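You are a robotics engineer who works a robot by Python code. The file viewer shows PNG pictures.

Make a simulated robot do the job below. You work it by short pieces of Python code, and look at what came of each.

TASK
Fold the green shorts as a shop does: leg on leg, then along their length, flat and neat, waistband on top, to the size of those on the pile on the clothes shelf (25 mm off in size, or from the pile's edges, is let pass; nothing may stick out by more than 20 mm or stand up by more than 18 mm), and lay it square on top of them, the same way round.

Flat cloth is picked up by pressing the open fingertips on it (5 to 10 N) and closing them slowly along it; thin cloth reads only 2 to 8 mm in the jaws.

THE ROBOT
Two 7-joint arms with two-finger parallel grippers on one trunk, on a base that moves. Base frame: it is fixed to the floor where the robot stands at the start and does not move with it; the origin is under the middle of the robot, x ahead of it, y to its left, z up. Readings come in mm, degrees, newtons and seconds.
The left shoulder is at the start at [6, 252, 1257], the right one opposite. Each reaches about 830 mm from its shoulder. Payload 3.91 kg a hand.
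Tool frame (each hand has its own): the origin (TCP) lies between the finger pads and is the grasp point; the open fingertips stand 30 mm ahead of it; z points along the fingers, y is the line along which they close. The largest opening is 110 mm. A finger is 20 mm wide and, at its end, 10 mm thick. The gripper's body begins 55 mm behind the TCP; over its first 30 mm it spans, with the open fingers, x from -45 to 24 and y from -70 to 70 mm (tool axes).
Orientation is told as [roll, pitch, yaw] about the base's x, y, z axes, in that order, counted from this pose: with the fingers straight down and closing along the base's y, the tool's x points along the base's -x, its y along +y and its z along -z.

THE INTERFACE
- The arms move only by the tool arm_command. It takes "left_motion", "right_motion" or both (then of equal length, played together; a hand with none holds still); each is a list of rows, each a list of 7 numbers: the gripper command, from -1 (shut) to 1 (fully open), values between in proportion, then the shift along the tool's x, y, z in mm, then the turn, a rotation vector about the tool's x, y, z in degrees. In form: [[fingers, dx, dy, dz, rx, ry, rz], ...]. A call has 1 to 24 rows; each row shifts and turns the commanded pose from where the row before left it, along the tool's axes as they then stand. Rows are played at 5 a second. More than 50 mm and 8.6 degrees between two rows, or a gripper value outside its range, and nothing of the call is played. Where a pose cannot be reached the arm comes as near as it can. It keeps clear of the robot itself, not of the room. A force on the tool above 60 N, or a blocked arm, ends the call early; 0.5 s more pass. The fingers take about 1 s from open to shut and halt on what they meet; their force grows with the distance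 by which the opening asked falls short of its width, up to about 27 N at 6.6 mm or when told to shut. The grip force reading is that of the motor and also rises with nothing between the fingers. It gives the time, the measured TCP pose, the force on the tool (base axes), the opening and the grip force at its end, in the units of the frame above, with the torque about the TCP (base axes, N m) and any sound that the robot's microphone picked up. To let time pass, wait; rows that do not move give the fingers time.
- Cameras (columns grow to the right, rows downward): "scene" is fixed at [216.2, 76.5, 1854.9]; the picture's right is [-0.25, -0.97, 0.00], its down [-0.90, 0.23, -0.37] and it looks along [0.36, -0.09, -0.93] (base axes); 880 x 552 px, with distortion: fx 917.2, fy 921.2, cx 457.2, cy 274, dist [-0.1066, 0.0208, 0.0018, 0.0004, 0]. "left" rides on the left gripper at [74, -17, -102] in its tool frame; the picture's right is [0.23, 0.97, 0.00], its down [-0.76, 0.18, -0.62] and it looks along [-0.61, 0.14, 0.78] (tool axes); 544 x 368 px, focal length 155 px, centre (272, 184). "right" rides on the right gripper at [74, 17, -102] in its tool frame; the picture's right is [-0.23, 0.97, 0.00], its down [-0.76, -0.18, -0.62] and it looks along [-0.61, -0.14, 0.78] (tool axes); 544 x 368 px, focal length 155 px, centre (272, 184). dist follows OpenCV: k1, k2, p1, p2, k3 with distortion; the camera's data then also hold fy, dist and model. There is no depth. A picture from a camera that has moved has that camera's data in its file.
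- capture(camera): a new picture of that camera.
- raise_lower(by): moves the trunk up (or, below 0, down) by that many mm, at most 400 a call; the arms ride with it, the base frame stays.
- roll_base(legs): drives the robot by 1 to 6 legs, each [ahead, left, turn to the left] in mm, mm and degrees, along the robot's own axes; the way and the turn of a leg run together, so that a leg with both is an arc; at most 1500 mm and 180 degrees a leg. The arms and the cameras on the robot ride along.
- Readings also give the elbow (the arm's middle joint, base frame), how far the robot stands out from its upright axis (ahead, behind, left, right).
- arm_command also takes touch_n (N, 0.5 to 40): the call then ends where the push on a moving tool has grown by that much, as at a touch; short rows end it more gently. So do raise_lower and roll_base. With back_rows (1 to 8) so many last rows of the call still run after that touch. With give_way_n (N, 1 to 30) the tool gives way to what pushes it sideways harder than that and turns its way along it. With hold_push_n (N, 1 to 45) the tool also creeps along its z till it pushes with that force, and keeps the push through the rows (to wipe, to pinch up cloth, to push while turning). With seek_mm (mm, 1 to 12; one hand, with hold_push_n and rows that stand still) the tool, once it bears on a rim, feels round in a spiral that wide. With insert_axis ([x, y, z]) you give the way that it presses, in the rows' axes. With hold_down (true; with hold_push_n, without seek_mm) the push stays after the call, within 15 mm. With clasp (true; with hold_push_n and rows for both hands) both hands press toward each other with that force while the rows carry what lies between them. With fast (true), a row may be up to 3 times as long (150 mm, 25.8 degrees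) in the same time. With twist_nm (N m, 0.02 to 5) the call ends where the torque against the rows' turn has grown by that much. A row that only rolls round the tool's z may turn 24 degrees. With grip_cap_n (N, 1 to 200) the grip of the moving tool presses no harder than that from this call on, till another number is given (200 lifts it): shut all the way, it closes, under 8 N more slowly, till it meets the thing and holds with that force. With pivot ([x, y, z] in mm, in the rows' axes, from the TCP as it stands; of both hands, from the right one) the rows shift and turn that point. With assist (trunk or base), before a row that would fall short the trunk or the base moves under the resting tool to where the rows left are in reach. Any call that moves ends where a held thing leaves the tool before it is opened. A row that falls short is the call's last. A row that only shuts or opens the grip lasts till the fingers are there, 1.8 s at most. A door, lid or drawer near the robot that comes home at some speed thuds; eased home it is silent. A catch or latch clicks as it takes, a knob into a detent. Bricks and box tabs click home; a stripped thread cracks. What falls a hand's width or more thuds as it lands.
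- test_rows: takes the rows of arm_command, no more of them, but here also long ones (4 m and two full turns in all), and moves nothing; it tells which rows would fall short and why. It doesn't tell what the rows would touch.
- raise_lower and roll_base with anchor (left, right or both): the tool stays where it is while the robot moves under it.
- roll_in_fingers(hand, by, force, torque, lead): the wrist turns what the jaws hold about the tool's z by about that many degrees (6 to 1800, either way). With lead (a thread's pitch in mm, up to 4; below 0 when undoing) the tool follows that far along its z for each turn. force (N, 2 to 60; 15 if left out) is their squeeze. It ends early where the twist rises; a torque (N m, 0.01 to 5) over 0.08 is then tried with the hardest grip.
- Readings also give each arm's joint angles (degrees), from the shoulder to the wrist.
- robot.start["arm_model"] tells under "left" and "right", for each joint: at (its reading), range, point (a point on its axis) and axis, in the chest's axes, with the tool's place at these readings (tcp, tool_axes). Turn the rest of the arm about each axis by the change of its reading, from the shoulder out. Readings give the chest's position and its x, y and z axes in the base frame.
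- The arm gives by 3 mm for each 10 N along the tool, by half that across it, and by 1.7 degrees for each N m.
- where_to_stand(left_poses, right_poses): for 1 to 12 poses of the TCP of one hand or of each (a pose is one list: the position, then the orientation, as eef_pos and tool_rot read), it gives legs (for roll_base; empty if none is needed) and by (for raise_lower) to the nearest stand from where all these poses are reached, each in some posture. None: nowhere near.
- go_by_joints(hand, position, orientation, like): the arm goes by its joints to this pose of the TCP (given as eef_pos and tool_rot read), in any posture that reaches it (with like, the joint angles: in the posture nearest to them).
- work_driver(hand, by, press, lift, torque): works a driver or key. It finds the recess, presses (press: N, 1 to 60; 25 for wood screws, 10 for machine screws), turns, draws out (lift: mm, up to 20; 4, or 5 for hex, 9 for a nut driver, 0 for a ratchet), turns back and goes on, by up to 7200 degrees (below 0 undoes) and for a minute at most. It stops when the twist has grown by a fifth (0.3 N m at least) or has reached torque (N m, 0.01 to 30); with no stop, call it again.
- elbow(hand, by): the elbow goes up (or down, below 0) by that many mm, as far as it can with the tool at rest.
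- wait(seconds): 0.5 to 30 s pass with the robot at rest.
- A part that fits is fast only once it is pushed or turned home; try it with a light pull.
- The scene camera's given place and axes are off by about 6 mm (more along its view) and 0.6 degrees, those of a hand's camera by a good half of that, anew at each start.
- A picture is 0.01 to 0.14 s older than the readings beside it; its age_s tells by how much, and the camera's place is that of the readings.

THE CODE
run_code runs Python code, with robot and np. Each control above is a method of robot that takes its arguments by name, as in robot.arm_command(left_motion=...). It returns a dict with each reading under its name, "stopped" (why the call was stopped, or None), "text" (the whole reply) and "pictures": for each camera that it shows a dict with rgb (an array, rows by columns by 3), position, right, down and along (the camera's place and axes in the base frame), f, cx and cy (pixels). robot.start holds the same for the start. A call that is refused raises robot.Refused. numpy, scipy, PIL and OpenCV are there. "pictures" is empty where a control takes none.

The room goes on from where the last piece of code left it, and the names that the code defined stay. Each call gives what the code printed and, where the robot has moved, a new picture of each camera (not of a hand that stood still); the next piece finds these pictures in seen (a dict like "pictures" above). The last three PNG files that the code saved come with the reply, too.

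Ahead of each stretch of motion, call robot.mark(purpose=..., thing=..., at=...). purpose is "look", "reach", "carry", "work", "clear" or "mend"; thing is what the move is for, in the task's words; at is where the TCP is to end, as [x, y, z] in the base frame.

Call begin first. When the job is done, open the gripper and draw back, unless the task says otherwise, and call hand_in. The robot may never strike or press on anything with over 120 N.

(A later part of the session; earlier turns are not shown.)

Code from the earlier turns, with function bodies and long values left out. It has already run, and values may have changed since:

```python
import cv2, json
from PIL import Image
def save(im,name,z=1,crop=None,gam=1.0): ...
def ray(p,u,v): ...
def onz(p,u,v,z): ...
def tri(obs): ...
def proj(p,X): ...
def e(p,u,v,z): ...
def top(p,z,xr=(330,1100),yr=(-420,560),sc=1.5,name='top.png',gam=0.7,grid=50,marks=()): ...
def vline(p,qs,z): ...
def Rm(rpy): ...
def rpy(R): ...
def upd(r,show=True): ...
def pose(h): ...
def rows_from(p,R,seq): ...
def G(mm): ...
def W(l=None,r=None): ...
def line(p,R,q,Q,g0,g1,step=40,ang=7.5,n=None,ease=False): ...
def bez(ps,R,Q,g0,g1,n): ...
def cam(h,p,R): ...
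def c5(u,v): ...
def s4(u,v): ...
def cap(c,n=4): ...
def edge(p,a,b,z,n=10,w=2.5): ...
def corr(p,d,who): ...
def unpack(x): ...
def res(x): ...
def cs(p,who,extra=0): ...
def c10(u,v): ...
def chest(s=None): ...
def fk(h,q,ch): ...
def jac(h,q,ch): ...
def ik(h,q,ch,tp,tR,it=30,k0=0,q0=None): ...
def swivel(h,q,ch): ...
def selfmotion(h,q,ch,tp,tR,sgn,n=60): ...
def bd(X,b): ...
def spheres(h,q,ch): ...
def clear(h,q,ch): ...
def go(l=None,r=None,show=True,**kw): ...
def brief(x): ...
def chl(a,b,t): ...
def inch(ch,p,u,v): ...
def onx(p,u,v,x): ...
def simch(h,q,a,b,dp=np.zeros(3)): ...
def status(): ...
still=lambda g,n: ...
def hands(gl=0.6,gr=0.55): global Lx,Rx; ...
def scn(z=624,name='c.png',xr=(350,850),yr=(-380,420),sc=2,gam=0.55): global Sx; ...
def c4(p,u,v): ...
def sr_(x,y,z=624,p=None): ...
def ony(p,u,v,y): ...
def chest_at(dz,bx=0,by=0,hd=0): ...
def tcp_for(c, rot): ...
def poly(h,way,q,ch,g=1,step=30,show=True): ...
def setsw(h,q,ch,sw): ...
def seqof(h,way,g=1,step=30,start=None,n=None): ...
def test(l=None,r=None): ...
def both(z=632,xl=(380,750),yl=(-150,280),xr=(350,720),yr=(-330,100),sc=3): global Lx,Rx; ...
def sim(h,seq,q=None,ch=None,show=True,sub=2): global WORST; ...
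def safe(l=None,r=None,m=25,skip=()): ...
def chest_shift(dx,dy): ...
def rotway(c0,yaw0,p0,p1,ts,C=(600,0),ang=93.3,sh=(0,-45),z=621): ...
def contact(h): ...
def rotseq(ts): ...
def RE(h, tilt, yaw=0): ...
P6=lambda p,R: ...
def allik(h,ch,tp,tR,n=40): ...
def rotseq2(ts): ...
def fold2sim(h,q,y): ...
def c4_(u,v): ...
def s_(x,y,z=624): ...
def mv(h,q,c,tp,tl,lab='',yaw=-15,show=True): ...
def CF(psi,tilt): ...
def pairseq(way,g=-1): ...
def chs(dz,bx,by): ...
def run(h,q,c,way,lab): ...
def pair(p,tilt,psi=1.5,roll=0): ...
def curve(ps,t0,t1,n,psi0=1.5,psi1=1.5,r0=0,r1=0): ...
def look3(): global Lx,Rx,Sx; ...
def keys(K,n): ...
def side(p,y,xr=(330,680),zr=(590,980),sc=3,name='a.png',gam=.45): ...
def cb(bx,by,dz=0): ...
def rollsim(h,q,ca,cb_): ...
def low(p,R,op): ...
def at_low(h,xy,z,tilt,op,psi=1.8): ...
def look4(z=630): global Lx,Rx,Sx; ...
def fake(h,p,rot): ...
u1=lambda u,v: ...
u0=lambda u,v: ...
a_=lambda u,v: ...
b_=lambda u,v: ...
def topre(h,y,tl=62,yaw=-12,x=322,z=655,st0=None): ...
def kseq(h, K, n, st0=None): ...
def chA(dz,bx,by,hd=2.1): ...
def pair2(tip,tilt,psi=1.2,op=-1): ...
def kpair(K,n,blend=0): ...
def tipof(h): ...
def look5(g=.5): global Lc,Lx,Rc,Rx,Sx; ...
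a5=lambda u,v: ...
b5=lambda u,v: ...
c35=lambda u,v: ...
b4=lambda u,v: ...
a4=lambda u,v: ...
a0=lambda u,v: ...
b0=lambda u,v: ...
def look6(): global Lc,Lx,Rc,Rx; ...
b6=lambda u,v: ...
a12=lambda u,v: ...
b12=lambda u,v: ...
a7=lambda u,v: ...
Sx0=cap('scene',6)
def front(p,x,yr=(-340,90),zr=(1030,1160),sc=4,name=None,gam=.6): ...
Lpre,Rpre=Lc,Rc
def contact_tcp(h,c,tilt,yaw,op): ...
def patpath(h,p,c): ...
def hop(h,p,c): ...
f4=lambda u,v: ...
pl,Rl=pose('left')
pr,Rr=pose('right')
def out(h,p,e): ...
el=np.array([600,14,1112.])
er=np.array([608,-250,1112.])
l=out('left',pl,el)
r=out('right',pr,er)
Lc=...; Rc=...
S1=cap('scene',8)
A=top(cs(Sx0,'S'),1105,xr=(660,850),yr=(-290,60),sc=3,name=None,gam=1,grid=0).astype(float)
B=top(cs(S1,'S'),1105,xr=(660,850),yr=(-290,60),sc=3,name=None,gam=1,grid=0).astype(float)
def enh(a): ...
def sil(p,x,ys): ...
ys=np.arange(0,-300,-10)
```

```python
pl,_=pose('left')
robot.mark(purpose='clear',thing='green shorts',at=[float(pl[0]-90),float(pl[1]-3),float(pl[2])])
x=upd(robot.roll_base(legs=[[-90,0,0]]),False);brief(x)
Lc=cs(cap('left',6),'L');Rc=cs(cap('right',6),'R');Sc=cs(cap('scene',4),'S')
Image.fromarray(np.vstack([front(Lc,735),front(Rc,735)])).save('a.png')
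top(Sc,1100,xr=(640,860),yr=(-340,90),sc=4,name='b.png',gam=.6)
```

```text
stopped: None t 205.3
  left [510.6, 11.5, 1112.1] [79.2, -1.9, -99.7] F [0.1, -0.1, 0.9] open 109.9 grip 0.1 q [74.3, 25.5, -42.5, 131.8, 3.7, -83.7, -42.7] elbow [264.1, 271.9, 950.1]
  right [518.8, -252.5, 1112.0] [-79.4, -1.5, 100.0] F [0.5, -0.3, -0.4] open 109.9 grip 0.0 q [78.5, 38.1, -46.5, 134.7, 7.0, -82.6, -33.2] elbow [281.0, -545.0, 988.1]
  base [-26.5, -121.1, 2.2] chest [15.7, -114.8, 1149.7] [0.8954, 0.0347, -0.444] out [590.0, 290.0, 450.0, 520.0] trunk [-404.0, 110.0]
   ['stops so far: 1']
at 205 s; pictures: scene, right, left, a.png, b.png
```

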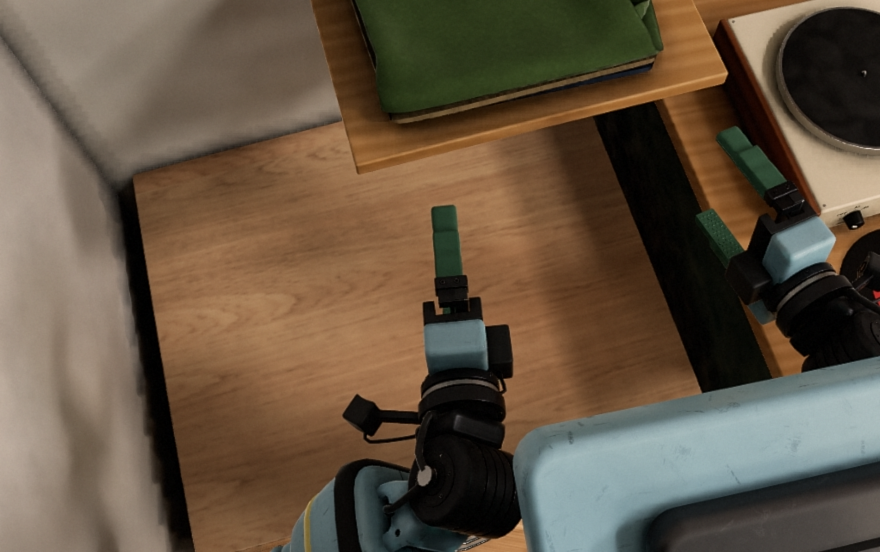

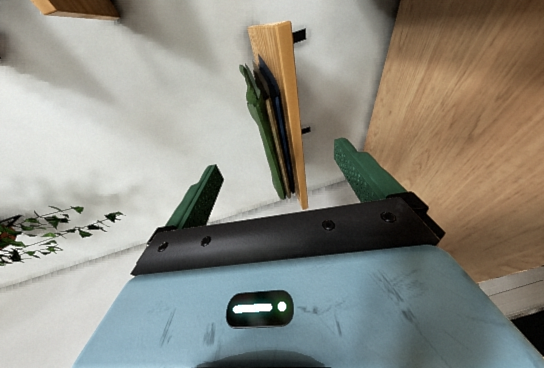

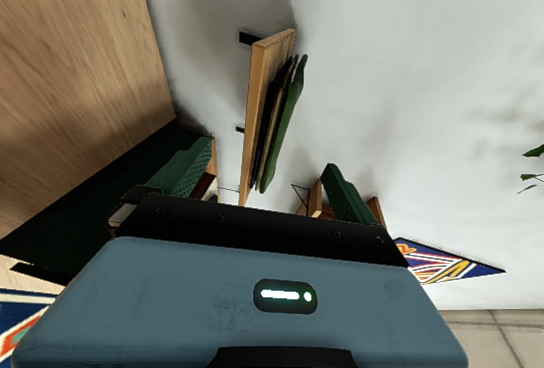

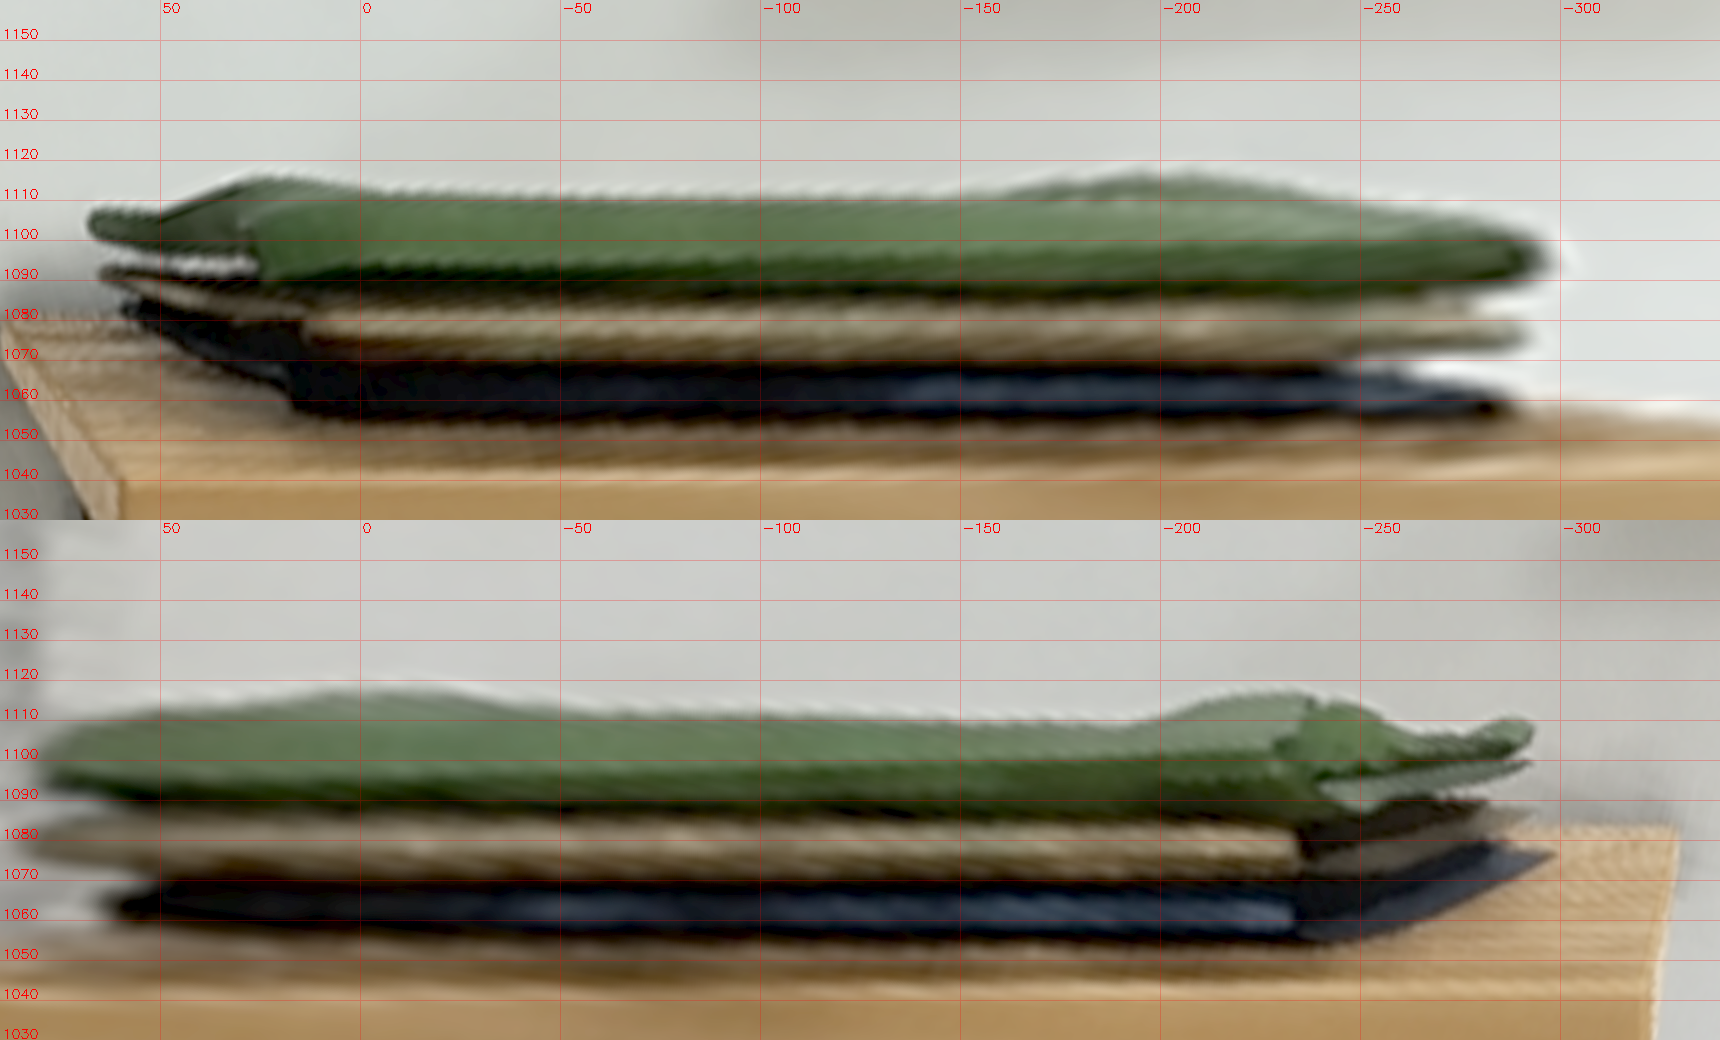

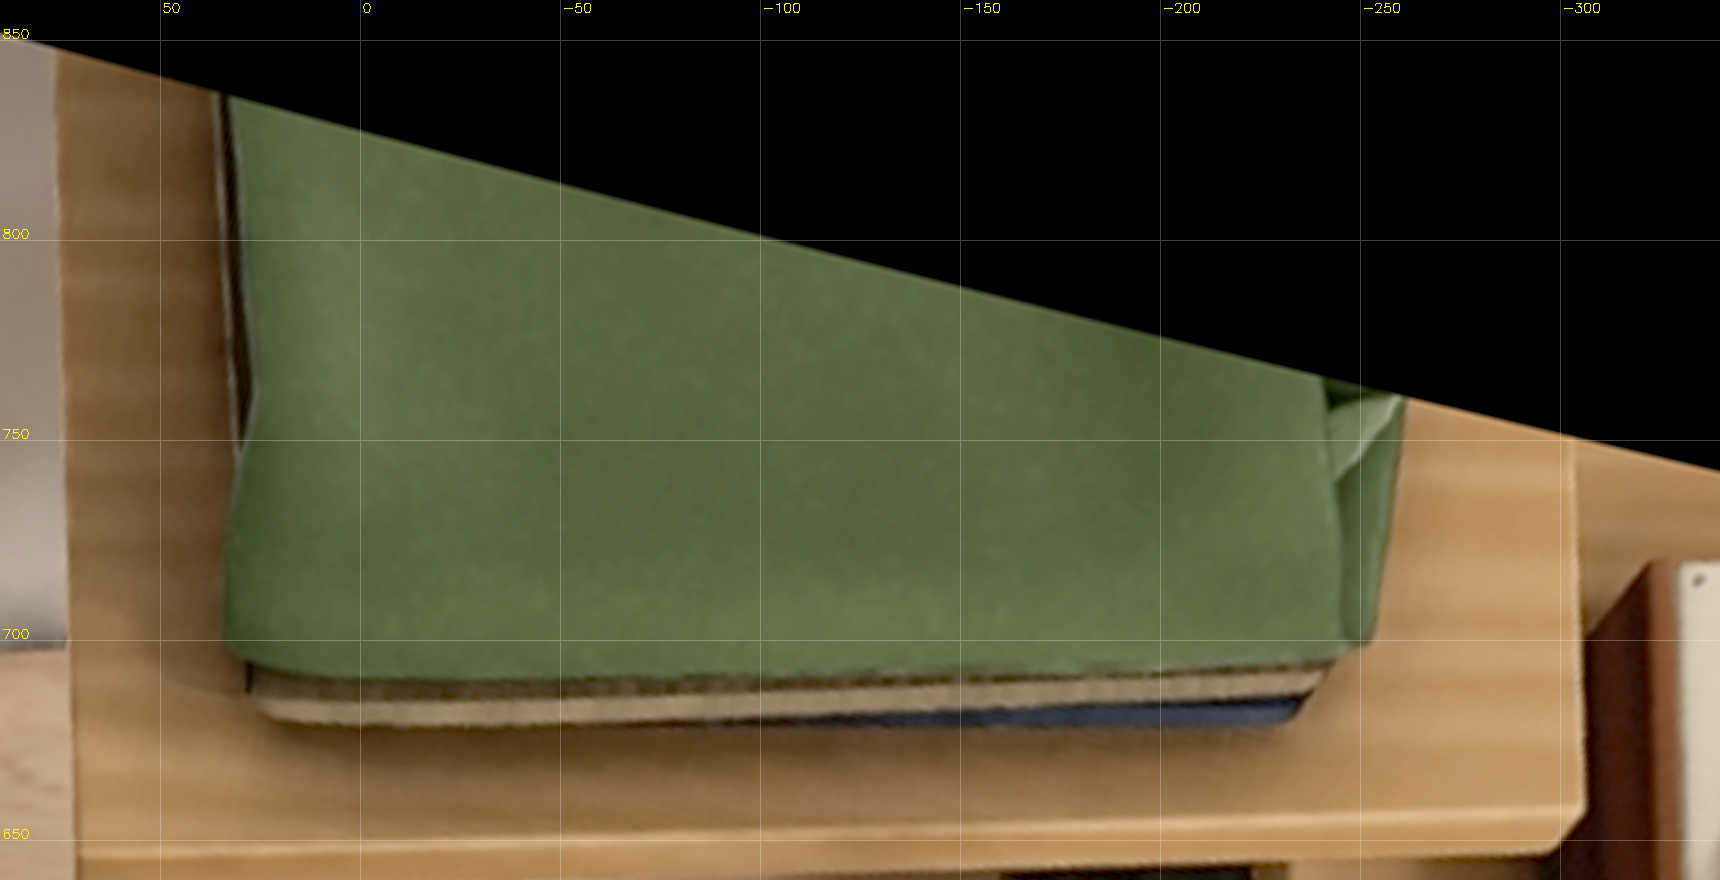

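Request:
hand_in()

```text
Handed in.
```

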